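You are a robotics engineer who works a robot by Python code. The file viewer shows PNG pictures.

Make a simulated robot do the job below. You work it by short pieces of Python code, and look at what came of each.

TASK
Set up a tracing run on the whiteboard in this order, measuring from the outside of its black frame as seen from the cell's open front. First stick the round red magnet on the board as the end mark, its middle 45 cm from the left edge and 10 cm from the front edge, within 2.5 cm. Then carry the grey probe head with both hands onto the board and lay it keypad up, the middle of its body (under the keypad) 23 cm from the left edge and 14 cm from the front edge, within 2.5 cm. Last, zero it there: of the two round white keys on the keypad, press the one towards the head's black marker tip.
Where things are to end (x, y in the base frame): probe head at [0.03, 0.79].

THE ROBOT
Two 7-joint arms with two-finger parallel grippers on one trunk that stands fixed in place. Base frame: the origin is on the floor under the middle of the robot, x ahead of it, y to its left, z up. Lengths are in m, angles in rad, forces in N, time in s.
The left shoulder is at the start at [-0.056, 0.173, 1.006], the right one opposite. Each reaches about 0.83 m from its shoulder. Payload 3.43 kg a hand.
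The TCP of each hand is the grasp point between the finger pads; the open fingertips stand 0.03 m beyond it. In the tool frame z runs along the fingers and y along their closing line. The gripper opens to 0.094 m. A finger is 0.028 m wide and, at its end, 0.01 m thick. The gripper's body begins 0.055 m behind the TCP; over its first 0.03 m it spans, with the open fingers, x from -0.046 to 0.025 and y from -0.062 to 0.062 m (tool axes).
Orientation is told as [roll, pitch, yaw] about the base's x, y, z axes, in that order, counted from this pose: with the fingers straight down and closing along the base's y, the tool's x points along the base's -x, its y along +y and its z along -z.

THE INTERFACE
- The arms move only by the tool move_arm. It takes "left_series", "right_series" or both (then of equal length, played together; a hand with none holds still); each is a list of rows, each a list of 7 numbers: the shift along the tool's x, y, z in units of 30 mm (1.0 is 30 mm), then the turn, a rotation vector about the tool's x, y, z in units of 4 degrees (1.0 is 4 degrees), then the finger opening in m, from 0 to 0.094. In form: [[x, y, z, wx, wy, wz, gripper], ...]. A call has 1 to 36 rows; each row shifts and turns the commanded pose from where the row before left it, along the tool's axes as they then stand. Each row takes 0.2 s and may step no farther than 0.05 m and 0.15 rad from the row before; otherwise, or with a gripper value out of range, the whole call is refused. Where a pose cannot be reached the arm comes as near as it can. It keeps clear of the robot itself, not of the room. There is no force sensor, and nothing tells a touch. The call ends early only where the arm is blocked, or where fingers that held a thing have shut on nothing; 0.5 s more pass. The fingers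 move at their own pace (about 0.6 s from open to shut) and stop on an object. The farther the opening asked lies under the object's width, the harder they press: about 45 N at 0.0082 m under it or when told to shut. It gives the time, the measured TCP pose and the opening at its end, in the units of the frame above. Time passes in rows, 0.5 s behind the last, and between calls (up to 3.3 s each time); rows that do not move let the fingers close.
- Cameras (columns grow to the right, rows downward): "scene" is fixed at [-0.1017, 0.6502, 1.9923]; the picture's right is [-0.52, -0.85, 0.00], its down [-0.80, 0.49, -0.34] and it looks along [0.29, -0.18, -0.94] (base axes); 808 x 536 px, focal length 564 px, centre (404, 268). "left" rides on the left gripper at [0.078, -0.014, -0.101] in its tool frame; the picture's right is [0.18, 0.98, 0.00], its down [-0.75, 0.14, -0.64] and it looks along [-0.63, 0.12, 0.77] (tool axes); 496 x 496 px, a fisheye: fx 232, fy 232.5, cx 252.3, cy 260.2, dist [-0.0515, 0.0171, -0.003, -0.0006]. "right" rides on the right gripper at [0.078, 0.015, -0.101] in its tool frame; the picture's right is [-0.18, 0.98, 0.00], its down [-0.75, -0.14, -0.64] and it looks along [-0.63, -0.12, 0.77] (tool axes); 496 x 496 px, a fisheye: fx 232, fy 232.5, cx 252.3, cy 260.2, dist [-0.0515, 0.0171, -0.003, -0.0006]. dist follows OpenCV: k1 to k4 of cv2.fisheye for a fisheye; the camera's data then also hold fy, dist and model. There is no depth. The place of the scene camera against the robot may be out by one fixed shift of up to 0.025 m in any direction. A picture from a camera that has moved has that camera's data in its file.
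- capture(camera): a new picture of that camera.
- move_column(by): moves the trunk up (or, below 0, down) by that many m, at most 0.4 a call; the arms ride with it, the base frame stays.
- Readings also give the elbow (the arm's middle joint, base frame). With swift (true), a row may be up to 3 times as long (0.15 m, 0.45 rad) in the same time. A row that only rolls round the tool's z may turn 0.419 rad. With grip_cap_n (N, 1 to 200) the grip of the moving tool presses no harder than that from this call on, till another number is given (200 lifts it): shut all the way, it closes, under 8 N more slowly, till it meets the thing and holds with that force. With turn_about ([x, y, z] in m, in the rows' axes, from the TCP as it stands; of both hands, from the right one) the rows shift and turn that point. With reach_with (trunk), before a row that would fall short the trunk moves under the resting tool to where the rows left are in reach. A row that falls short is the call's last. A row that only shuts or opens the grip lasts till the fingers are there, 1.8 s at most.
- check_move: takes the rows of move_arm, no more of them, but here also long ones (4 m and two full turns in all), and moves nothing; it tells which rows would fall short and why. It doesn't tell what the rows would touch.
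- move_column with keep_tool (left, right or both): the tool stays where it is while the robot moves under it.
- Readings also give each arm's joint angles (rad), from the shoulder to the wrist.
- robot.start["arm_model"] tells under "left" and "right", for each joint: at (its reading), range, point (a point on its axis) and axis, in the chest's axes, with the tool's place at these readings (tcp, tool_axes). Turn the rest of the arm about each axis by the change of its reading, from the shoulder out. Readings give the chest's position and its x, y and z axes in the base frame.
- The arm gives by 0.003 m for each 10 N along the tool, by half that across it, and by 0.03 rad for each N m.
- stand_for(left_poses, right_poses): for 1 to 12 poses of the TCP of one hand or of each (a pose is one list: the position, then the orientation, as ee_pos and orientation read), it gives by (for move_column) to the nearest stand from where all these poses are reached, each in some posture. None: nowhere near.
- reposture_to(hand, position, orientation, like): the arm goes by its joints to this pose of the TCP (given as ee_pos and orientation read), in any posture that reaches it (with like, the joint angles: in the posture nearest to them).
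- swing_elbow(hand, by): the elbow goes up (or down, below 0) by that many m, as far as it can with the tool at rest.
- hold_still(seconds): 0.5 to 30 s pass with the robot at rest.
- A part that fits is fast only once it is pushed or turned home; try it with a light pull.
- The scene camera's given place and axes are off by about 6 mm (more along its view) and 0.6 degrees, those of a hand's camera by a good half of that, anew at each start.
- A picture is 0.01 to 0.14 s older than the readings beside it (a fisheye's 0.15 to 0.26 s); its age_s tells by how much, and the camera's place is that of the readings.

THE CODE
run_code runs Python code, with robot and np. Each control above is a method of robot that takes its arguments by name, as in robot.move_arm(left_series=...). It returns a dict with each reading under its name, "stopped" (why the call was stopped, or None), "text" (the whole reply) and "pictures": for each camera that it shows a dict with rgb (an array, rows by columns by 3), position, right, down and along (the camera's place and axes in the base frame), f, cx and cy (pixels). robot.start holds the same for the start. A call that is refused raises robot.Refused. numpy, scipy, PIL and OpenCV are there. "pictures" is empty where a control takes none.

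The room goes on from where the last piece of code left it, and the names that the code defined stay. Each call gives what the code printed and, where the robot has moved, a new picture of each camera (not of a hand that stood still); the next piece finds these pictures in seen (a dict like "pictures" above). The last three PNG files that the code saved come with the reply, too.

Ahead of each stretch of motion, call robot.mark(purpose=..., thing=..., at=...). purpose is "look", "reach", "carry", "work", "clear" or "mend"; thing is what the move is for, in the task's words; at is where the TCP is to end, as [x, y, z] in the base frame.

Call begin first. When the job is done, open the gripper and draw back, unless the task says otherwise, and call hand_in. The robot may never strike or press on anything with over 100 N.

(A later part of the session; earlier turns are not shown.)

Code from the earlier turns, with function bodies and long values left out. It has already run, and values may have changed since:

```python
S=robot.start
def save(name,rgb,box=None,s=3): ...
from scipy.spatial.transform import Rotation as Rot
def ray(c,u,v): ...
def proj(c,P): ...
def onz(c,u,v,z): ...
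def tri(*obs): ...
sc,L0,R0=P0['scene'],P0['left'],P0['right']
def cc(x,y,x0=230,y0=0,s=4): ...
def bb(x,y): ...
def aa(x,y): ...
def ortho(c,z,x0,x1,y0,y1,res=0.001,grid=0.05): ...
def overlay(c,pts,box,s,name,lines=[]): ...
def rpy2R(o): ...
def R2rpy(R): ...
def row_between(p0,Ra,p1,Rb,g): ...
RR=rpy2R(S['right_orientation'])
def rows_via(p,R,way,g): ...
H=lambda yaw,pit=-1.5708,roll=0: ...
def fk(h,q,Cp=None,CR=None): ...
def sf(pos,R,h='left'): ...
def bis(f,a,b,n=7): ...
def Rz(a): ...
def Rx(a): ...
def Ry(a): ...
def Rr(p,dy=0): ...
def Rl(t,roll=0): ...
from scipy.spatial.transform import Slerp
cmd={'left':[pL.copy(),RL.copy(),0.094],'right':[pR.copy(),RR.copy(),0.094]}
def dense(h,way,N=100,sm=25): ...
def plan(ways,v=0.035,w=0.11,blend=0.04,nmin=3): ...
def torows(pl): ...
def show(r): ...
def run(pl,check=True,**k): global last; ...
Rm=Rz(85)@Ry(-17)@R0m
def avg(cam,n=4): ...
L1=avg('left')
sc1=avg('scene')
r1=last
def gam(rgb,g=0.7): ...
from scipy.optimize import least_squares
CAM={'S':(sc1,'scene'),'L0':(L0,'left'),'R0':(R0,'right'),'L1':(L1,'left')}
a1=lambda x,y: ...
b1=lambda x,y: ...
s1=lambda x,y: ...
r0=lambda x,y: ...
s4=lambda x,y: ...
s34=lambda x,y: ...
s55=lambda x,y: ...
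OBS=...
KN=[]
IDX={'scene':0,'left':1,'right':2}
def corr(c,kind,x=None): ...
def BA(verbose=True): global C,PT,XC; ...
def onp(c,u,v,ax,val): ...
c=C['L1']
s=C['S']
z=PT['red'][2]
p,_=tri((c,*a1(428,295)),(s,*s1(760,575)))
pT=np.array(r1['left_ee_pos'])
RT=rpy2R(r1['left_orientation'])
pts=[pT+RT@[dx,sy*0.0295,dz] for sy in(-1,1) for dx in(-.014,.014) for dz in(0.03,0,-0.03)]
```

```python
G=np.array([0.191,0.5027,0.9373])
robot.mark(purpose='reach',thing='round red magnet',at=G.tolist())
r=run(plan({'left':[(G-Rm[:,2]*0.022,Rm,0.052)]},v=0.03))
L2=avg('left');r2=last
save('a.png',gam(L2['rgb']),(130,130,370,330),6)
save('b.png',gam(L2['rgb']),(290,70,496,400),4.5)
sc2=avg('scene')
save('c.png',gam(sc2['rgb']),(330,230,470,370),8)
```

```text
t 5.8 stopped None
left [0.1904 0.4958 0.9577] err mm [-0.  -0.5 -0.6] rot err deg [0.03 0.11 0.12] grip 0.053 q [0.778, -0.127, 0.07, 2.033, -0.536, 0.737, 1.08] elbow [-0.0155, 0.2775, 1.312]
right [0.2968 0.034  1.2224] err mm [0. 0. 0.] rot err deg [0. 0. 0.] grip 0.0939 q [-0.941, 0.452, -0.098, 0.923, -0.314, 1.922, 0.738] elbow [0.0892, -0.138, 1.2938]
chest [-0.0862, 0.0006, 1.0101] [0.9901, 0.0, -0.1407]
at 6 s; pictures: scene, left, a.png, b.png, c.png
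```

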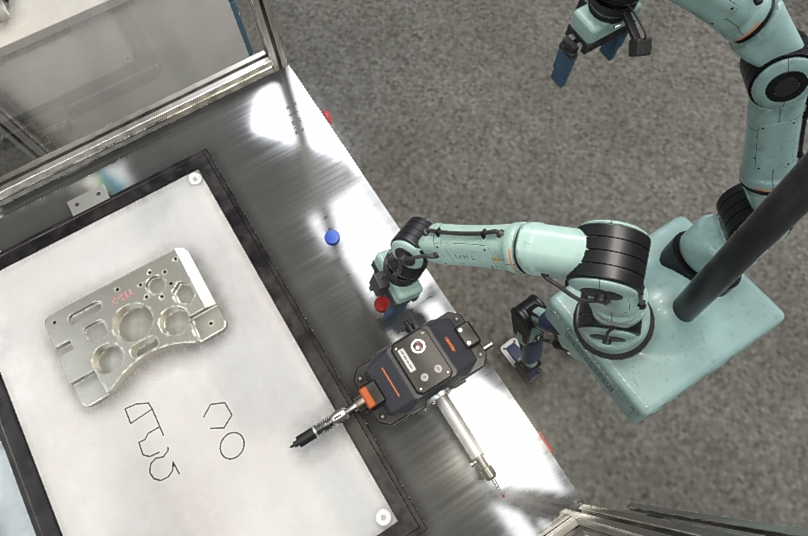

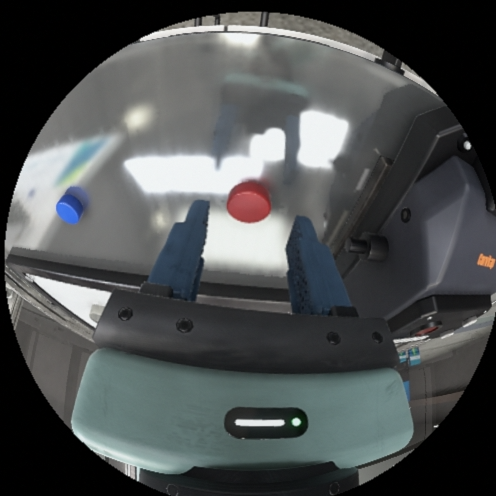

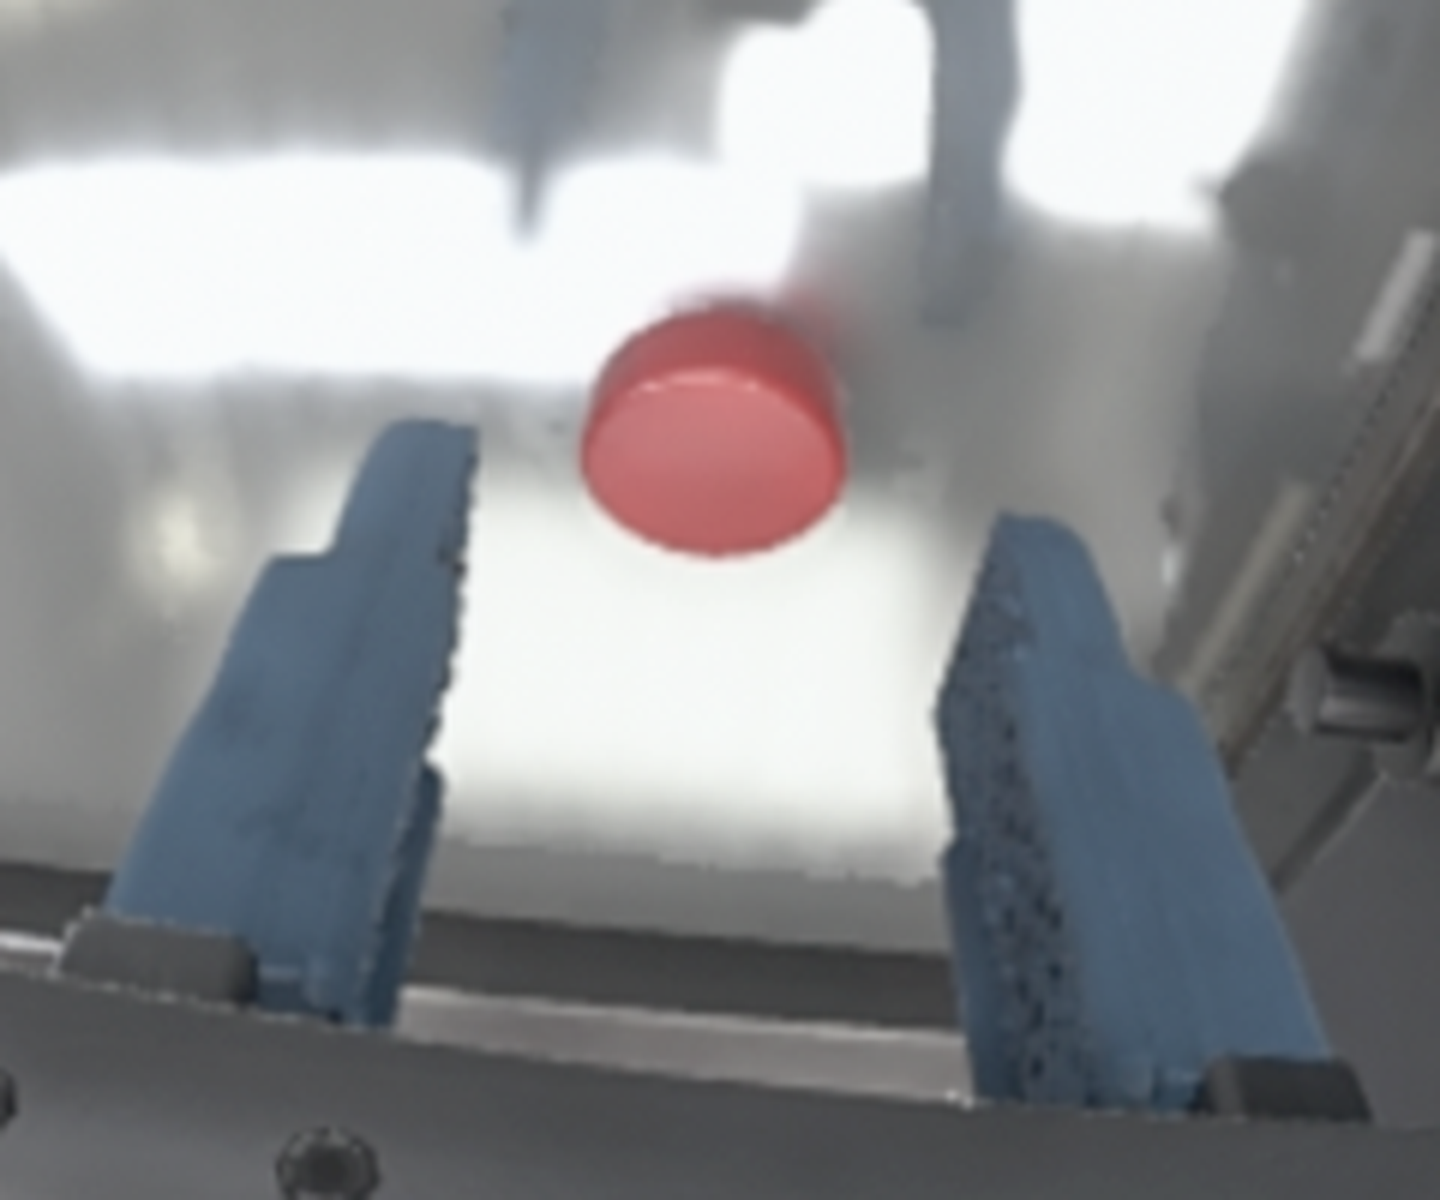

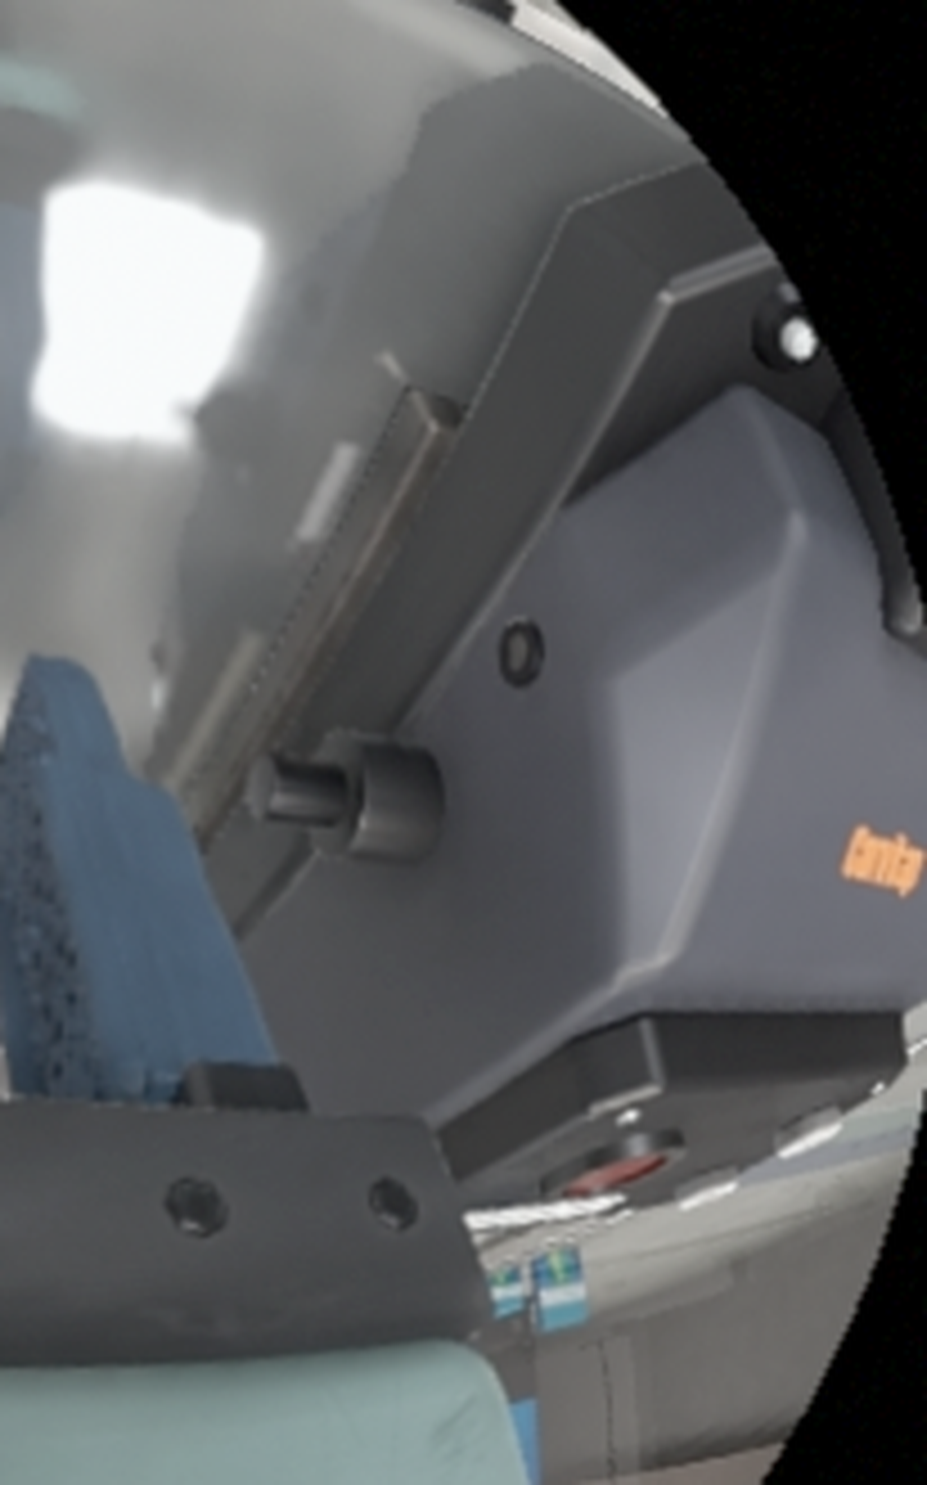

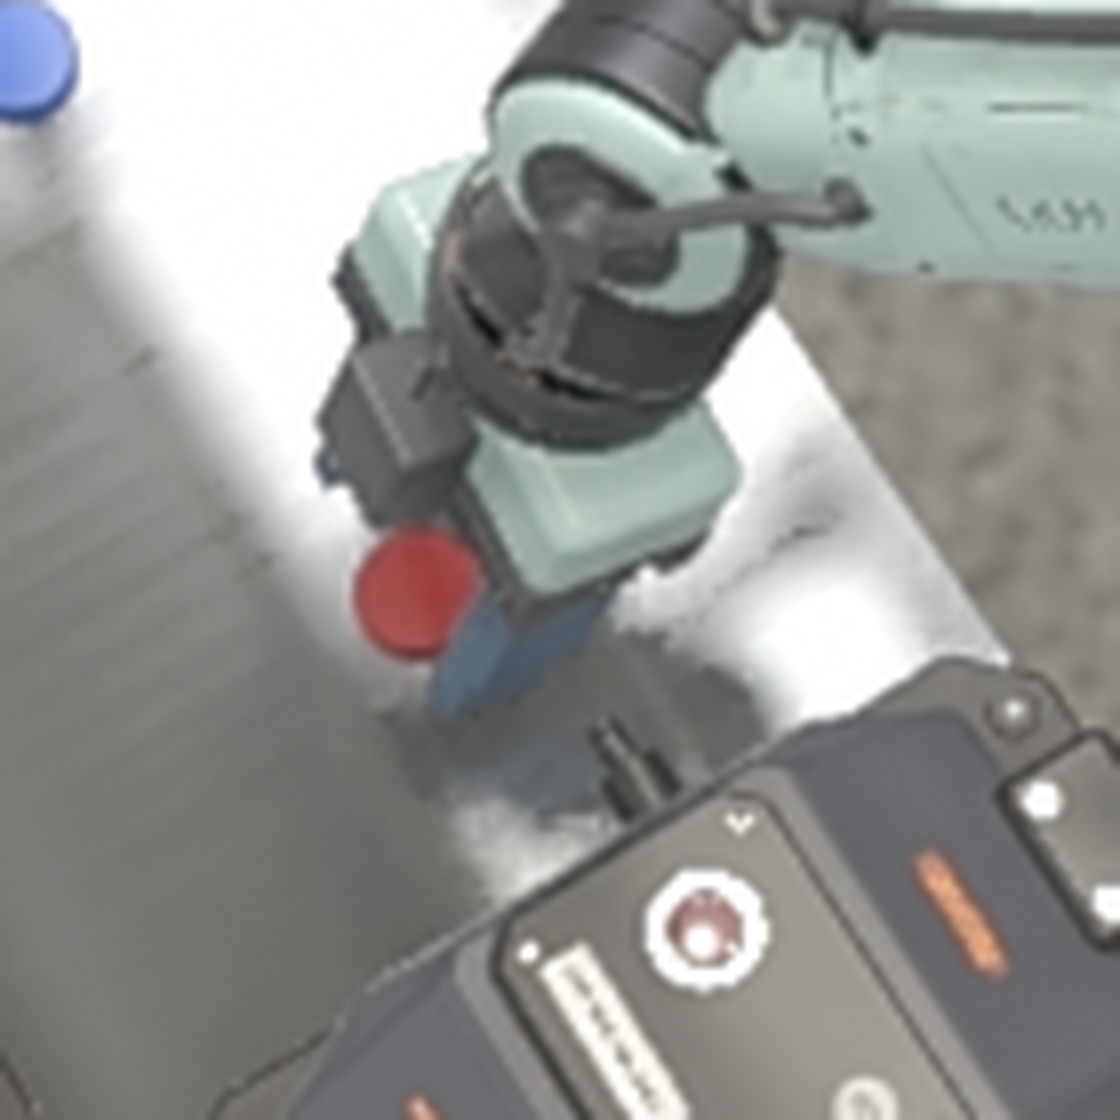

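```python
CAM['L2']=(L2,'left')
a2=lambda x,y:cc(x,y,130,130,6); b2=lambda x,y:cc(x,y,290,70,4.5)
OBS['red']['L2']=a2(714,468);OBS['fs1']['L2']=b2(797,340);OBS['k1']['L2']=b2(629,1116);OBS['k3']['L2']=b2(878,1089)
OBS['keyA']['L2']=b2(812,1139);OBS['keyZ']['L2']=b2(708,1196);OBS['logo']['L2']=b2(882,861);OBS['gland']['L2']=b2(260,785);OBS['blue']['L2']=(67,212)
BA()
c=C['L2'];z=PT['red'][2]
print([onz(c,*a2(*p),z) for p in((581,455),(847,462),(715,558),(715,370))])
print('bottom',onp(c,*a2(715,308),1,PT['red'][1]-0.0155))
print('frame',onp(c,*a2(700,930),1,0.650),onp(c,*a2(700,1012),1,0.650))
pT=np.array(r2['left_ee_pos']);RT=rpy2R(r2['left_orientation'])
for uv,uvr,sy in(((474,428),(535,245),-1),((998,510),(925,328),1)):
    o,d=ray(c,*a2(*uv));ot=RT.T@(o-pT);dt=RT.T@d
    q=ot+dt*(0.03-ot[2])/dt[2];P=pT+RT@q
    m=onp(c,*a2(*uvr),1,P[1]);print(q,P,m,'mirror z',(P[2]+m[2])/2)
```

```text
[[ 0.0122 -0.0105  0.0026 -0.0017 -0.0001  0.0008]
 [ 0.0019 -0.0018  0.0036 -0.0003  0.0072 -0.0007]
 [ 0.0004  0.002   0.0009 -0.0027 -0.0008  0.0026]] scene shift [ 0.0028 -0.0161  0.0011]
red [0.1909 0.5095 0.9061] sd [0.8 1.5 2.9] {'S': 0.8, 'L0': 0.6, 'L1': 0.7, 'L2': 0.8}
blue [0.3696 0.5236 0.9068] sd [1.7 1.6 2.9] {'S': 0.6, 'L0': 0.6, 'L1': 1.4, 'R0': 0.9, 'L2': 0.5}
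btn [0.0641 0.5052 0.9985] sd [1.  1.  2.3] {'S': 0.1, 'L0': 0.2, 'L1': 0.1}
bs1 [0.0547 0.4167 0.9633] sd [1.1 0.8 2.5] {'S': 0.6, 'L0': 0.6, 'L1': 0.5}
bs2 [0.0258 0.4168 0.9629] sd [1.2 0.9 2.5] {'S': 0.6, 'L0': 0.7, 'L1': 0.7}
fs1 [0.0806 0.405  0.9327] sd [1.  0.7 2.3] {'S': 0.3, 'L0': 0.3, 'L1': 1.1, 'L2': 0.2}
fs2 [0.08   0.6224 0.9333] sd [1.4 1.6 3.4] {'S': 0.3, 'L0': 0.4}
k1 [0.0817 0.4859 0.9952] sd [1.  0.9 2.1] {'S': 0.3, 'L0': 0.4, 'L1': 1.0, 'L2': 0.6}
k2 [0.0812 0.542  0.9953] sd [1.1 1.1 2.3] {'S': 0.3, 'L0': 0.4, 'L1': 0.4}
k3 [-0.002   0.4851  0.9954] sd [1.2 1.  2.2] {'S': 0.2, 'L1': 0.4, 'L2': 0.3}
keyA [0.011  0.4971 0.9992] sd [1.2 1.  2.2] {'S': 0.4, 'L1': 0.3, 'L2': 0.3}
keyZ [0.0113 0.5257 0.9995] sd [1.2 1.1 2.2] {'S': 0.2, 'L1': 0.4, 'L2': 0.3}
ruby [-0.2266  0.5118  0.9438] sd [2.2 1.5 2.7] {'S': 0.2, 'L1': 0.3}
O [0.1003 0.8831 0.9091] sd [1.9 3.  4.2] {'S': 0.1, 'L0': 0.2}
hole [0.3239 0.8158 0.9241] sd [2.1 2.8 4. ] {'S': 0.2, 'L0': 0.2}
wFR [0.6565 0.6957 0.9132] sd [3.5 2.9 3.6] {'S': 0.1, 'L1': 0.3, 'R0': 0.5}
wFL [-0.1669  0.6905  0.9118] sd [2.3 2.2 3.1] {'S': 0.5, 'L1': 1.8}
oFR [0.6952 0.6597 0.9142] sd [3.8 2.9 3.7] {'S': 0.3, 'L1': 1.4, 'R0': 0.3}
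oFL [-0.203   0.6533  0.9126] sd [2.3 1.8 3. ] {'S': 0.1, 'L1': 0.1}
gland [0.1276 0.4956 0.9417] sd [1.1 1.4 2.5] {'S': 1.1, 'L0': 1.0, 'L1': 1.1, 'L2': 1.1}
pin [0.0069 0.3711 0.9216] sd [1.3 0.9 2.7] {'S': 0.0, 'L1': 0.0}
logo [0.04   0.4512 0.9734] sd [1.1 0.9 2.2] {'S': 0.3, 'L0': 0.5, 'L1': 1.3, 'L2': 0.5}
[array([ 1.2, -1.4]), array([-0.9, -0.3]), array([-0.2, -0.1]), array([-0.7, -0.6]), array([-1.9,  1.3]), array([-2.1,  0.8])]
[array([0.2074, 0.5099, 0.9061]), array([0.1757, 0.5066, 0.9061]), array([0.1898, 0.526 , 0.9061]), array([0.1926, 0.4946, 0.9061])]
bottom [0.1933 0.494  0.8952]
frame [0.1829 0.65   0.8954] [0.1818 0.65   0.9139]
[ 0.0137 -0.0265  0.03  ] [0.2163 0.4893 0.925 ] [0.2152 0.4893 0.8918] mirror z 0.9083850780754645
[0.0144 0.0281 0.03  ] [0.1619 0.4933 0.9249] [0.1683 0.4933 0.8951] mirror z 0.9099647420467096
at 6 s; pictures: none, as the robot has not moved
```

```python
TOOL={'L0':(S,'left'),'L1':(r1,'left'),'L2':(r2,'left'),'R0':(S,'right')}
FT=[('L2',[.014,-.0272,.03],a2(474,428)),('L2',[.014,.0272,.03],a2(998,510)),('L2',[-.014,.0272,.03],a2(935,712))]
def corr2(c,d,e=None):
    B=np.array([c['right'],c['down'],c['along']]).T;dd=d[:6]+(0 if e is None else e)
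    c=dict(c);c['position']=np.array(c['position'])+B@dd[:3];c['right'],c['down'],c['along']=(B@Rot.from_rotvec(dd[3:]).as_matrix()).T
    c['f']=c['f']*(1+d[6])
    if 'fy' in c:c['fy']=c['fy']*(1+d[6])
    c['cx']=c['cx']+d[7]*100;c['cy']=c['cy']+d[8]*100
    return c
def corr(c,kind): return corr2(c,XC[IDX[kind]])
def BA(verbose=True,fs=0.005,pp=0.0008,pr=0.003):
    global XC,PT,C
    names=[n for n in OBS if len(OBS[n])>1];ks=[k for k in CAM if CAM[k][1]!='scene'];n0=27+6*len(ks)
    x0=np.r_[np.zeros(n0),np.concatenate([tri(*[(CAM[k][0],*uv) for k,uv in OBS[n].items()])[0] for n in names])]
    sig=np.r_[[.014]*3,[.007]*3,[fs]*3,[.002]*3,[.004]*3,[fs]*3,[.002]*3,[.004]*3,[fs]*3,([pp]*3+[pr]*3)*len(ks)]
    def cams(x): return {k:corr2(c,x[9*IDX[kd]:9*IDX[kd]+9],x[27+6*ks.index(k):33+6*ks.index(k)] if k in ks else None) for k,(c,kd) in CAM.items()}
    by={k:([i for i,n in enumerate(names) if k in OBS[n]],np.array([OBS[n][k] for n in names if k in OBS[n]])) for k in CAM}
    def res(x):
        Cs=cams(x);o=[x[:n0]/sig];X=x[n0:].reshape(-1,3)
        for k,(ii,uv) in by.items():
            if ii:o.append(((proj(Cs[k],X[ii])-uv)/0.4).ravel())
        for k,P,uv,s in KN: o.append((proj(Cs[k],P)[0]-uv)/s)
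        for k,q,uv in FT:
            r,h=TOOL[k];P=np.array(r[h+'_ee_pos'])+rpy2R(r[h+'_orientation'])@q
            o.append((proj(corr2(CAM[k][0],x[9*IDX[h]:9*IDX[h]+9]),P)[0]-uv)/1.5)
        return np.concatenate(o)
    s=least_squares(res,x0,loss='soft_l1',x_scale=0.003,max_nfev=60);XC=s.x[:27].reshape(3,9)
    sd=np.sqrt(np.diag(np.linalg.inv(s.jac.T@s.jac)))
    C=cams(s.x);PT={n:s.x[n0+3*i:n0+3+3*i] for i,n in enumerate(names)}
    print('cost',s.cost,'red',PT['red'],'oFL',PT['oFL'])
    if verbose:
      print(XC,s.x[27:n0].reshape(-1,6),'scene shift',C['S']['position']-sc['position'],sep='\n')
      for i,n in enumerate(names): print(n,PT[n],'sd',np.round(sd[n0+3*i:n0+3+3*i]*1e3,1),{k:round(float(np.linalg.norm(proj(C[k],PT[n])[0]-uv)),1) for k,uv in OBS[n].items()})
for n in('gland','logo'): OBS.pop(n)
OBS['wFL'].pop('L1')
BA(False,1e-5,1e-5,1e-5);BA(False,0.01,1e-5,1e-5);BA(False,1e-5);BA()
c=C['L2'];print('bottom',onp(c,*a2(715,308),1,PT['red'][1]-0.0155))
```

```text
cost 41.83392038639751 red [0.1916 0.5089 0.907 ] oFL [-0.2009  0.6526  0.9145]
cost 39.477558545504166 red [0.1919 0.5085 0.9073] oFL [-0.2004  0.6526  0.914 ]
cost 25.540212373065955 red [0.1917 0.5079 0.9091] oFL [-0.1971  0.6507  0.9152]
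cost 25.06229596294652 red [0.1919 0.5078 0.9091] oFL [-0.1969  0.6508  0.915 ]
[[ 0.0132 -0.0117  0.0101 -0.0002 -0.0008  0.0028  0.0007 -0.0005  0.0004]
 [ 0.0011 -0.0015  0.0028 -0.001   0.0042  0.0011  0.0012 -0.0011 -0.0001]
 [ 0.0009  0.0019  0.0007 -0.0017  0.0003  0.0023  0.0029 -0.0008 -0.0016]]
[[ 0.0001  0.0001  0.0002 -0.001  -0.0003  0.0008]
 [ 0.0001  0.0002  0.0001 -0.0009  0.0001  0.0012]
 [-0.0004 -0.0007  0.0012 -0.0006  0.002  -0.0008]
 [ 0.0005  0.0006 -0.0008  0.0006  0.0003  0.0003]]
scene shift
[ 0.0054 -0.0188 -0.0056]
red [0.1919 0.5078 0.9091] sd [1.  1.7 2.4] {'S': 0.3, 'L0': 0.6, 'L1': 0.6, 'L2': 0.4}
blue [0.37   0.5221 0.9086] sd [1.6 1.8 2.5] {'S': 0.0, 'L0': 0.1, 'L1': 0.7, 'R0': 0.6, 'L2': 0.3}
btn [0.0672 0.5037 1.0001] sd [1.1 1.5 1.8] {'S': 0.1, 'L0': 0.2, 'L1': 0.1}
bs1 [0.0579 0.4163 0.9656] sd [1.2 1.3 2. ] {'S': 0.3, 'L0': 0.1, 'L1': 0.2}
bs2 [0.0293 0.4165 0.9651] sd [1.3 1.3 2. ] {'S': 0.3, 'L0': 0.2, 'L1': 0.3}
fs1 [0.0835 0.4045 0.9366] sd [1.1 1.2 2. ] {'S': 0.3, 'L0': 0.2, 'L1': 0.3, 'L2': 0.1}
fs2 [0.0832 0.6196 0.9367] sd [1.5 2.2 2.7] {'S': 0.3, 'L0': 0.5}
k1 [0.0844 0.4841 0.9974] sd [1.1 1.4 1.7] {'S': 0.3, 'L0': 0.1, 'L1': 0.3, 'L2': 0.2}
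k2 [0.0841 0.54   0.997 ] sd [1.2 1.7 1.8] {'S': 0.3, 'L0': 0.7, 'L1': 0.4}
k3 [0.0021 0.4837 0.9975] sd [1.4 1.5 1.7] {'S': 0.1, 'L1': 0.1, 'L2': 0.1}
keyA [0.015  0.4954 1.0012] sd [1.3 1.5 1.7] {'S': 0.3, 'L1': 0.2, 'L2': 0.4}
keyZ [0.0152 0.5237 1.0014] sd [1.4 1.6 1.8] {'S': 0.1, 'L1': 0.0, 'L2': 0.1}
ruby [-0.2205  0.5108  0.9458] sd [2.4 1.9 2.5] {'S': 0.0, 'L1': 0.0}
O [0.104  0.8779 0.9124] sd [2.  3.4 3.3] {'S': 0.0, 'L0': 0.0}
hole [0.3256 0.8108 0.9274] sd [2.  3.2 3.3] {'S': 0.0, 'L0': 0.1}
wFR [0.6554 0.6914 0.9159] sd [3.6 3.1 3.5] {'S': 0.2, 'L1': 1.4, 'R0': 0.5}
oFR [0.6938 0.6559 0.9166] sd [3.8 3.  3.5] {'S': 0.1, 'L1': 0.3, 'R0': 0.3}
oFL [-0.1969  0.6508  0.915 ] sd [2.5 2.4 2.9] {'S': 0.2, 'L1': 0.3}
pin [0.0109 0.3717 0.9243] sd [1.5 1.3 2.3] {'S': 0.5, 'L1': 0.2}
bottom [0.1938 0.4923 0.8983]
at 6 s; pictures: none, as the robot has not moved
```

```python
G=np.array([0.1915,0.503,0.934])
robot.mark(purpose='reach',thing='round red magnet',at=G.tolist())
pl=plan({'left':[(G,Rm,0.046)]},v=0.015)
pl['left']+=[(G,Rm,0.046),(G,Rm,0.02)]
r=run(pl)
L3=avg('left');r3=last
save('a.png',gam(L3['rgb']),(130,130,370,330),5)
```

```text
t 7.5 stopped None
left [0.1917 0.5031 0.9346] err mm [0.2 0.1 0.6] rot err deg [0.03 0.11 0.12] grip 0.0302 q [0.791, -0.077, 0.059, 2.049, -0.569, 0.67, 1.108] elbow [-0.0057, 0.2905, 1.3041]
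right [0.2969 0.034  1.2224] err mm [0.1 0.  0. ] rot err deg [0. 0. 0.] grip 0.0939 q [-0.941, 0.452, -0.098, 0.923, -0.314, 1.922, 0.738] elbow [0.0892, -0.138, 1.2938]
chest [-0.0861, 0.0006, 1.0101] [0.9901, 0.0, -0.1407]
at 8 s; pictures: scene, left, a.png
```

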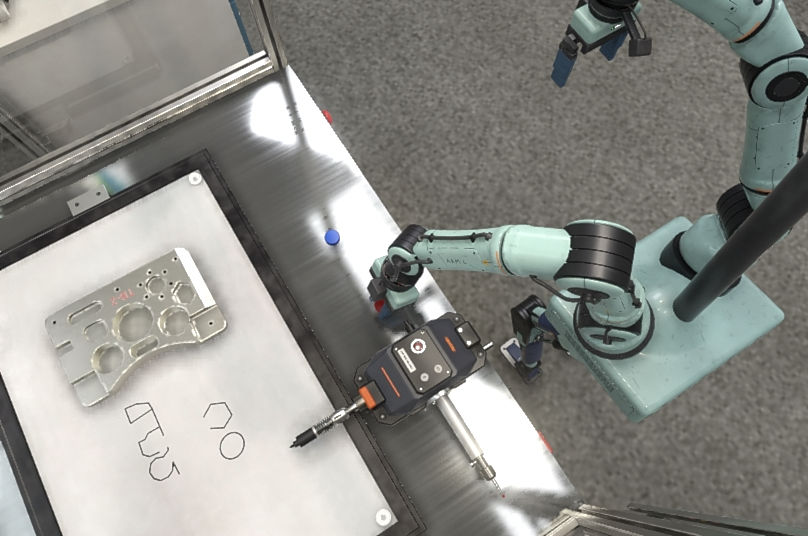

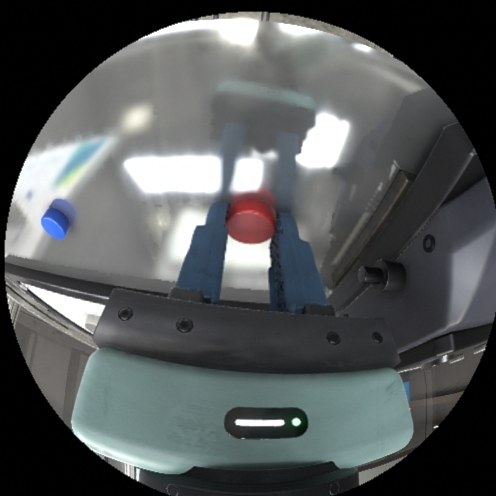

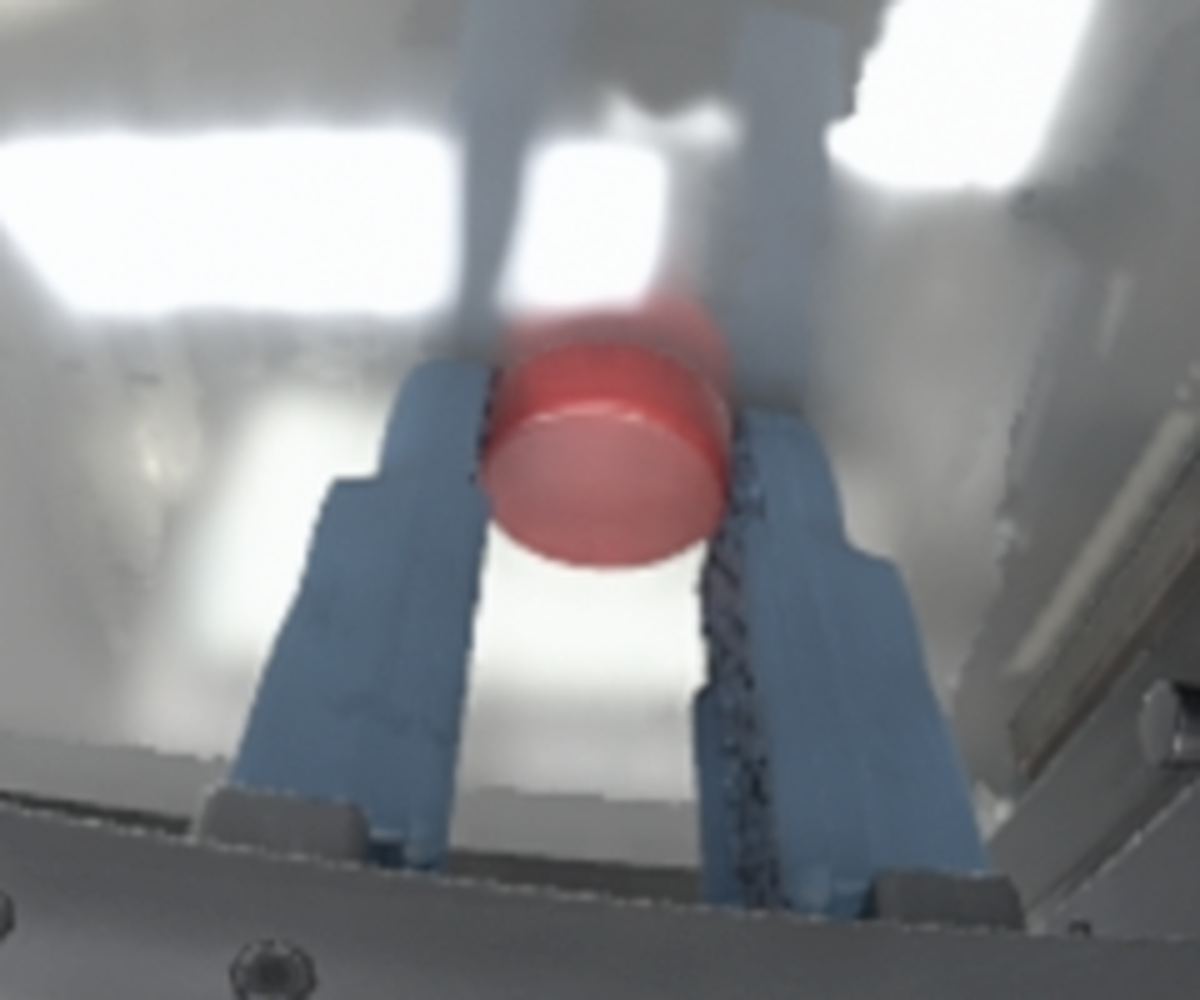

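```python
T=G+[0.060,0.244,0.015]
robot.mark(purpose='carry',thing='round red magnet',at=T.tolist())
pl=plan({'left':[(G+[0.003,0.005,0.05],Rm,0.02),(T+[-0.012,-0.05,0.04],Rm,0.02),(T+[0,-0.003,0.022],Rm,0.02),(T+[0,0,0.006],Rm,0.02)]},v=0.028,blend=0.02)
pl['left']+=[(T+[0,0,0.002],Rm,0.02),(T,Rm,0.02)]
r=run(pl)
L4=avg('left');r4=last;sc4=avg('scene')
save('a.png',gam(L4['rgb']),(130,130,370,330),5)
```

```text
t 11.4 stopped None
left [0.251  0.7467 0.9483] err mm [-0.5 -0.3 -0.7] rot err deg [ 0.02 -0.    0.08] grip 0.0302 q [0.965, 0.677, -0.051, 0.614, -0.175, 1.216, 0.49] elbow [0.0944, 0.4309, 1.1379]
right [0.2966 0.0338 1.2224] err mm [-0.2 -0.2  0. ] rot err deg [0. 0. 0.] grip 0.0939 q [-0.941, 0.452, -0.098, 0.923, -0.314, 1.922, 0.738] elbow [0.0892, -0.138, 1.2938]
chest [-0.0864, 0.0005, 1.0101] [0.9901, 0.0, -0.1405]
at 11 s; pictures: scene, left, a.png
```

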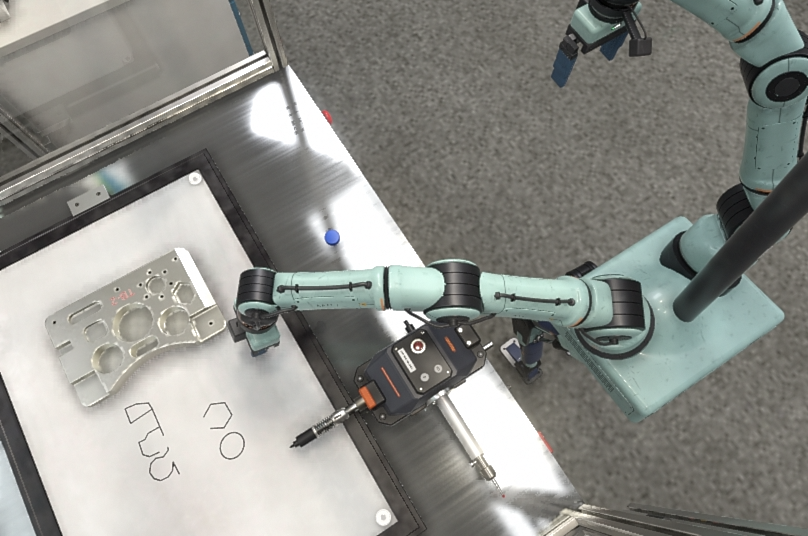

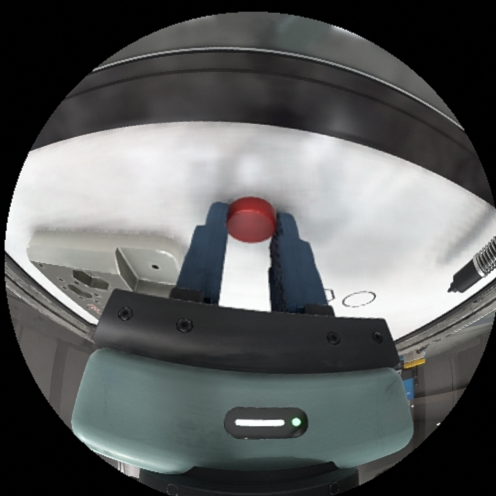

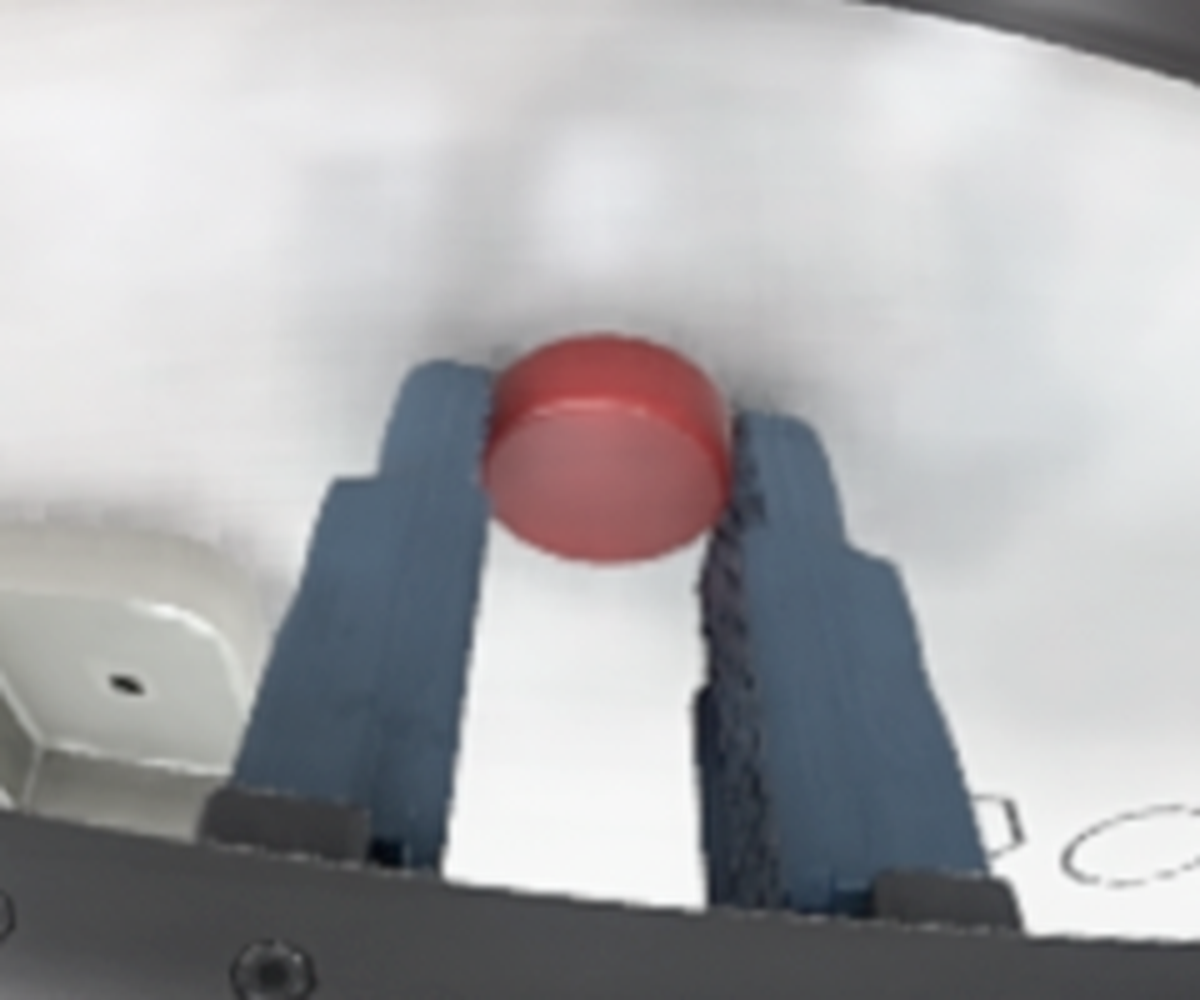

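```python
save('a.png',gam(L4['rgb']),(310,210,496,340),7)
CAM['L4']=(L4,'left');a5=lambda x,y:cc(x,y,130,130,5)
OBS['hole']['L4']=a5(126,684);OBS['O']['L4']=(358.7,299.6)
CAM['L3']=(L3,'left');OBS['red']['L3']=a5(606,488)
BA()
c=C['L4']
g=np.asarray(L4['rgb']).astype(float).mean(2)
print(g[40:56,250],g[116:127,250])
for z in(0.91,0.915,0.92): print(z,onz(c,250,47.5,z),onz(c,250,121.3,z),onz(c,*a5(607,483),0.9235))
o=ortho(C['S'],0.915,0.2,0.3,0.63,0.71,0.001,0).mean(2)[:,45:55].mean(1)
print(list(zip(np.round(np.arange(0.71,0.63,-0.001),3).tolist(),np.round(o).tolist())))
```

```text
cost 28.030363266348097 red [0.1921 0.5061 0.9114] oFL [-0.1939  0.6492  0.9169]
[[ 0.0117 -0.0116  0.0142  0.0013  0.0014  0.0042  0.0011 -0.0005  0.0003]
 [ 0.0013 -0.0014  0.0028 -0.0012  0.0024  0.0019  0.0012 -0.0003  0.    ]
 [ 0.0009  0.002   0.0006 -0.0015  0.0002  0.0026  0.003  -0.0007 -0.0015]]
[[ 0.0001 -0.      0.0003 -0.001  -0.0009  0.0005]
 [ 0.0001  0.0002  0.0001 -0.0008  0.0001  0.0013]
 [-0.0005 -0.0005  0.0005 -0.0006  0.0021 -0.0007]
 [ 0.0004  0.0012 -0.0021  0.0005 -0.      0.0004]
 [ 0.0006  0.0002  0.0004 -0.0008  0.0014  0.0006]
 [-0.0008 -0.0003 -0.      0.0006 -0.0012 -0.0002]]
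scene shift
[ 0.0073 -0.0181 -0.0095]
red [0.1921 0.5061 0.9114] sd [0.8 1.4 1.8] {'S': 0.3, 'L0': 0.7, 'L1': 0.6, 'L2': 0.3, 'L3': 0.1}
blue [0.3695 0.5202 0.9106] sd [1.4 1.5 2.2] {'S': 0.1, 'L0': 0.1, 'L1': 0.6, 'R0': 0.6, 'L2': 0.2}
btn [0.0683 0.5026 1.0015] sd [0.9 1.3 1.5] {'S': 0.1, 'L0': 0.3, 'L1': 0.1}
bs1 [0.059  0.4156 0.9673] sd [1.  1.  1.7] {'S': 0.3, 'L0': 0.1, 'L1': 0.1}
bs2 [0.0306 0.4159 0.9668] sd [1.1 1.1 1.7] {'S': 0.3, 'L0': 0.2, 'L1': 0.2}
fs1 [0.0844 0.4039 0.9385] sd [1.  1.  1.7] {'S': 0.2, 'L0': 0.3, 'L1': 0.3, 'L2': 0.2}
fs2 [0.0845 0.6176 0.9382] sd [1.3 1.8 2.3] {'S': 0.3, 'L0': 0.5}
k1 [0.0853 0.4829 0.9989] sd [0.9 1.2 1.5] {'S': 0.4, 'L0': 0.0, 'L1': 0.3, 'L2': 0.2}
k2 [0.0852 0.5386 0.9984] sd [1.  1.4 1.6] {'S': 0.3, 'L0': 0.6, 'L1': 0.3}
k3 [0.0036 0.4828 0.9988] sd [1.1 1.2 1.5] {'S': 0.1, 'L1': 0.1, 'L2': 0.1}
keyA [0.0164 0.4944 1.0025] sd [1.1 1.3 1.5] {'S': 0.3, 'L1': 0.2, 'L2': 0.4}
keyZ [0.0167 0.5225 1.0028] sd [1.1 1.3 1.5] {'S': 0.1, 'L1': 0.0, 'L2': 0.1}
ruby [-0.2178  0.5102  0.9474] sd [1.9 1.6 2.2] {'S': 0.0, 'L1': 0.0}
O [0.1058 0.8745 0.9132] sd [1.5 2.4 1.9] {'S': 0.1, 'L0': 0.1, 'L4': 0.1}
hole [0.3265 0.8071 0.9291] sd [1.5 2.4 2. ] {'S': 0.3, 'L0': 0.2, 'L4': 0.2}
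wFR [0.6535 0.6879 0.918 ] sd [3.2 2.5 3.1] {'S': 0.2, 'L1': 1.4, 'R0': 0.4}
oFR [0.6916 0.6524 0.9188] sd [3.4 2.4 3.2] {'S': 0.1, 'L1': 0.3, 'R0': 0.3}
oFL [-0.1939  0.6492  0.9169] sd [2.  2.  2.5] {'S': 0.2, 'L1': 0.3}
pin [0.0123 0.3714 0.9263] sd [1.3 1.1 2. ] {'S': 0.7, 'L1': 0.3}
[ 83.      84.3333  83.      80.6667  79.      72.3333  61.6667  71.     138.6667 143.6667  69.3333  27.6667  27.6667  32.6667  41.3333  42.3333] [ 37.3333  37.      36.3333  36.3333  36.      32.3333  44.3333 109.     168.3333 173.     172.3333]
0.91 [0.2604 0.6487 0.91  ] [0.2568 0.6886 0.91  ] [0.2497 0.7534 0.9235]
0.915 [0.2601 0.6484 0.915 ] [0.2567 0.6865 0.915 ] [0.2497 0.7534 0.9235]
0.92 [0.2599 0.6482 0.92  ] [0.2566 0.6845 0.92  ] [0.2497 0.7534 0.9235]
[(0.71, 225.0), (0.709, 225.0), (0.708, 225.0), (0.707, 225.0), (0.706, 225.0), (0.705, 225.0), (0.704, 225.0), (0.703, 226.0), (0.702, 226.0), (0.701, 225.0), (0.7, 224.0), (0.699, 223.0), (0.698, 223.0), (0.697, 222.0), (0.696, 220.0), (0.695, 218.0), (0.694, 215.0), (0.693, 213.0), (0.692, 211.0), (0.691, 211.0), (0.69, 214.0), (0.689, 221.0), (0.688, 217.0), (0.687, 183.0), (0.686, 122.0), (0.685, 67.0), (0.684, 43.0), (0.683, 45.0), (0.682, 54.0), (0.681, 57.0), (0.68, 58.0), (0.679, 60.0), (0.678, 62.0), (0.677, 65.0), (0.676, 68.0), (0.675, 72.0), (0.674, 75.0), (0.673, 77.0), (0.672, 78.0), (0.671, 78.0), (0.67, 78.0), (0.669, 78.0), (0.668, 77.0), (0.667, 76.0), (0.666, 75.0), (0.665, 74.0), (0.664, 73.0), (0.663, 72.0), (0.662, 70.0), (0.661, 63.0), (0.66, 55.0), (0.659, 52.0), (0.658, 55.0), (0.657, 59.0), (0.656, 60.0), (0.655, 61.0), (0.654, 61.0), (0.653, 58.0), (0.652, 55.0), (0.651, 58.0), (0.65, 75.0), (0.649, 88.0), (0.648, 84.0), (0.647, 76.0), (0.646, 73.0), (0.645, 74.0), (0.644, 76.0), (0.643, 77.0), (0.642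, 79.0), (0.641, 80.0), (0.64, 81.0), (0.639, 82.0), (0.638, 83.0), (0.637, 85.0), (0.636, 86.0), (0.635, 86.0), (0.634, 87.0), (0.633, 88.0), (0.632, 90.0), (0.631, 91.0)]
at 11 s; pictures: a.png
```

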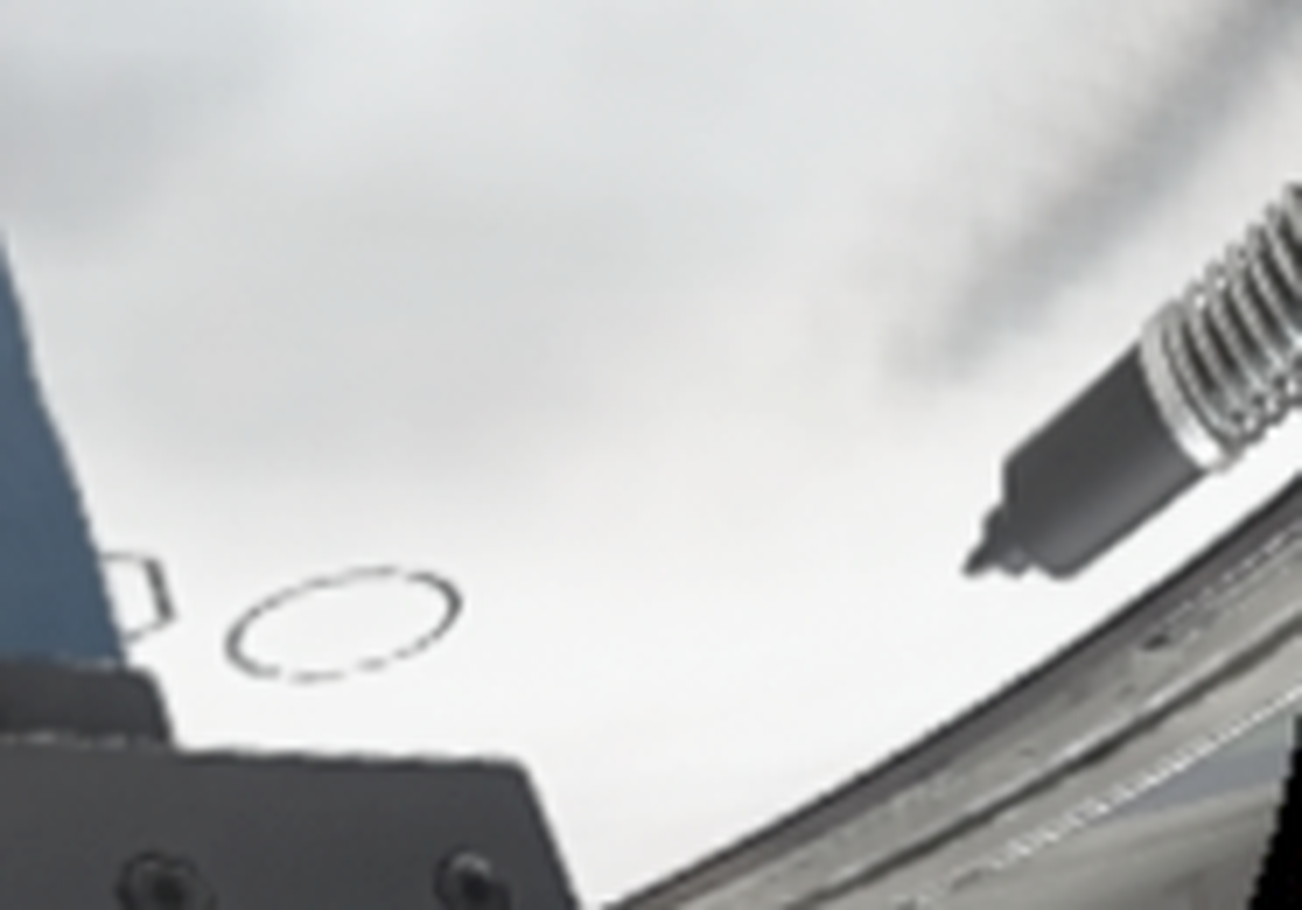

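```python
import re
PC=np.array([0.0445,0.5105,0.900])
def hands(c,yaw,p=5,t=25):
    Q=Rz(yaw);RRr=Rr(p);RLl=Rl(t,180)
    pr=np.array([0,0.412-0.5105,0.0525])-0.03*RRr[:,2]
    plf=np.array([-0.091,0,0.047])-0.008*RLl[:,2]
    return (c+Q@plf,Q@RLl),(c+Q@pr,Q@RRr)
def trial(x,yaw,p=5,t=25,yend=0.79):
    (l0,Ql),(r0_,Qr)=hands(PC,0,p,t)
    wl=[(cmd['left'][0]+[0,-0.05,0.12],Rm),(l0-0.1*Ql[:,2],Ql),(l0,Ql)]
    wr=[(cmd['right'][0],cmd['right'][1]),(r0_+[0.03,-0.04,0.04],Qr),(r0_,Qr)]
    for c,yw in((PC+[0,0,0.04],0),(np.array([x,0.70,0.935]),yaw),(np.array([x,0.73,0.915]),yaw),(np.array([x,yend,0.915]),yaw)):
        a,b=hands(c,yw,p,t);wl.append(a);wr.append(b)
    tx=robot.check_move(left_series=rows_via(*cmd['left'][:2],wl,0.04),right_series=rows_via(*cmd['right'][:2],wr,0.05))['text']
    return re.sub(r'; (no clear|another).*','',tx).replace('\n',' | ').replace(' hand would fall short','')
for x in(0.033,0.045):
    for yaw in(0,3,6,10):
        for p in(0,5,10): print(x,yaw,p,trial(x,yaw,p))
```

```text
0.033 0 0 right: row 7 (row 7: the arm would meet the other arm; short by 0.031 m and 0.0 rad
0.033 0 5 left: row 5 (row 5: the arm would meet the other arm; short by 0.139 m and 0.0 rad | right: row 5, 7 (row 5: the arm would meet the other arm; short by 0.163 m and 0.0 rad
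0.033 0 10 left: row 5, 7 (row 5: the arm would meet the other arm; short by 0.179 m and 0.0 rad | right: row 7 (row 7: the arm would meet the other arm; short by 0.03 m and 0.0 rad
0.033 3 0 right: row 7 (row 7: the arm would meet the other arm; short by 0.031 m and 0.0 rad
0.033 3 5 right: row 7 (row 7: the arm would meet the other arm; short by 0.03 m and 0.0 rad
0.033 3 10 right: row 7 (row 7: the arm would meet the other arm; short by 0.035 m and 0.0 rad
0.033 6 0 right: row 7 (row 7: the arm would meet the other arm; short by 0.029 m and 0.0 rad
0.033 6 5 right: row 7 (row 7: the arm would meet the other arm; short by 0.046 m and 0.0 rad
0.033 6 10 right: row 7 (row 7: the arm is stretched; short by 0.031 m and 0.0 rad
0.033 10 0 right: row 7 (row 7: the arm would meet the other arm; short by 0.047 m and 0.0 rad
0.033 10 5 right: row 7 (row 7: the arm would meet the other arm; short by 0.05 m and 0.0 rad
0.033 10 10 right: row 7 (row 7: the arm would meet the other arm; short by 0.049 m and 0.0 rad
0.045 0 0 right: row 7 (row 7: the arm would meet the other arm; short by 0.031 m and 0.0 rad
0.045 0 5 right: row 7 (row 7: the arm would meet the other arm; short by 0.028 m and 0.0 rad
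0.045 0 10 left: row 5 (row 5: the arm would meet the other arm; short by 0.178 m and 0.0 rad | right: row 7 (row 7: the arm is stretched; short by 0.029 m and 0.0 rad
0.045 3 0 right: row 7 (row 7: the arm would meet the other arm; short by 0.03 m and 0.0 rad
0.045 3 5 right: row 7 (row 7: the arm would meet the other arm; short by 0.03 m and 0.0 rad
0.045 3 10 right: row 7 (row 7: the arm is stretched; short by 0.03 m and 0.0 rad
0.045 6 0 right: row 7 (row 7: the arm is stretched; short by 0.029 m and 0.0 rad
0.045 6 5 right: row 7 (row 7: the arm would meet the other arm; short by 0.046 m and 0.0 rad
0.045 6 10 right: row 7 (row 7: the arm is stretched; short by 0.032 m and 0.0 rad
0.045 10 0 right: row 7 (row 7: the arm would meet the other arm; short by 0.047 m and 0.0 rad
0.045 10 5 right: row 7 (row 7: the arm would meet the other arm; short by 0.05 m and 0.0 rad
0.045 10 10 left: row 7 (row 7: the arm would meet the other arm; short by 0.022 m and 0.0 rad | right: row 7 (row 7: the arm would meet the other arm; short by 0.05 m and 0.0 rad
at 11 s; pictures: scene
```

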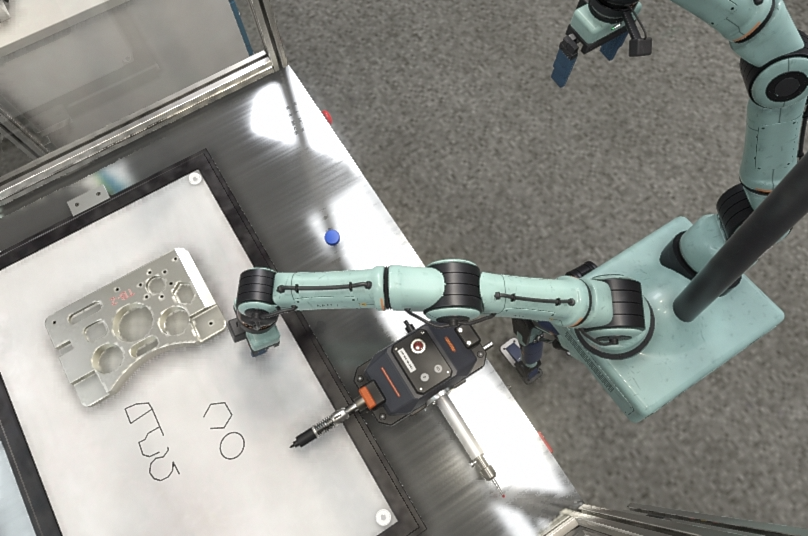

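```python
(l0,Ql),(r0p,Qr)=hands(PC,0)
sv={h:list(v) for h,v in cmd.items()}
T2=T+[0,0,-0.002];up=T-Rm[:,2]*0.06
pl1={'left':[(T2,Rm,0.02),(T2,Rm,0.05),(T-Rm[:,2]*0.01,Rm,0.05),(T-Rm[:,2]*0.033,Rm,0.05),(up,Rm,0.05)]}
cmd['left']=[up,Rm,0.05]
mid=lambda A,B,f:Slerp([0,1],Rot.from_matrix([A,B]))(f).as_matrix()
pl2=plan({'left':[([0.17,0.63,1.10],mid(Rm,Ql,0.3),0.055),([-0.03,0.475,1.105],mid(Rm,Ql,0.9),0.055),(l0-0.085*Ql[:,2],Ql,0.055)],
 'right':[([0.25,0.12,1.14],mid(RR,Qr,0.33),0.085),([0.13,0.29,1.01],mid(RR,Qr,0.87),0.07),(r0p+[0.022,-0.04,0.012],Qr,0.066)]})
print(len(pl2['left']))
cmd=sv
txt=robot.check_move(**torows({'left':pl1['left']+pl2['left'],'right':[tuple(cmd['right'])]*5+pl2['right']}))['text'];print(txt)
if 'every row' in txt:
    robot.mark(purpose='clear',thing='round red magnet',at=up.tolist())
    r=run(pl1,check=False)
    robot.mark(purpose='reach',thing='grey probe head',at=l0.tolist())
    if not r['stopped']: r=run(pl2)
```

```text
21
every row is in reach
t 13.3 stopped None
left [0.2492 0.728  1.0066] err mm [-0.8 -1.5  0.2] rot err deg [ 0.02 -0.    0.08] grip 0.05 q [0.937, 0.581, -0.058, 0.609, -0.178, 1.319, 0.49] elbow [0.0893, 0.4148, 1.1646]
right [0.2968 0.034  1.2223] err mm [ 0.   0.  -0.1] rot err deg [0. 0. 0.] grip 0.0939 q [-0.941, 0.452, -0.098, 0.923, -0.314, 1.923, 0.738] elbow [0.0892, -0.138, 1.2938]
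chest [-0.0861, 0.0006, 1.0101] [0.9901, 0.0, -0.1407]
t 18.4 stopped None
left [-0.0468  0.4725  1.0312] err mm [-0.3  1.3 -0.1] rot err deg [-0.02  0.23  0.09] grip 0.053 q [1.264, -0.7, -0.213, 2.374, -0.12, 0.66, 1.73] elbow [-0.0743, 0.106, 1.3265]
right [0.0635 0.3429 0.9662] err mm [-3.   0.8 -0.9] rot err deg [0.03 0.15 0.27] grip 0.066 q [-0.953, 0.874, 0.237, 2.238, 2.763, 1.021, -0.311] elbow [0.1266, -0.0257, 1.2261]
chest [-0.0862, 0.0006, 1.0099] [0.99, 0.0, -0.1408]
at 18 s; pictures: scene, right, left
```

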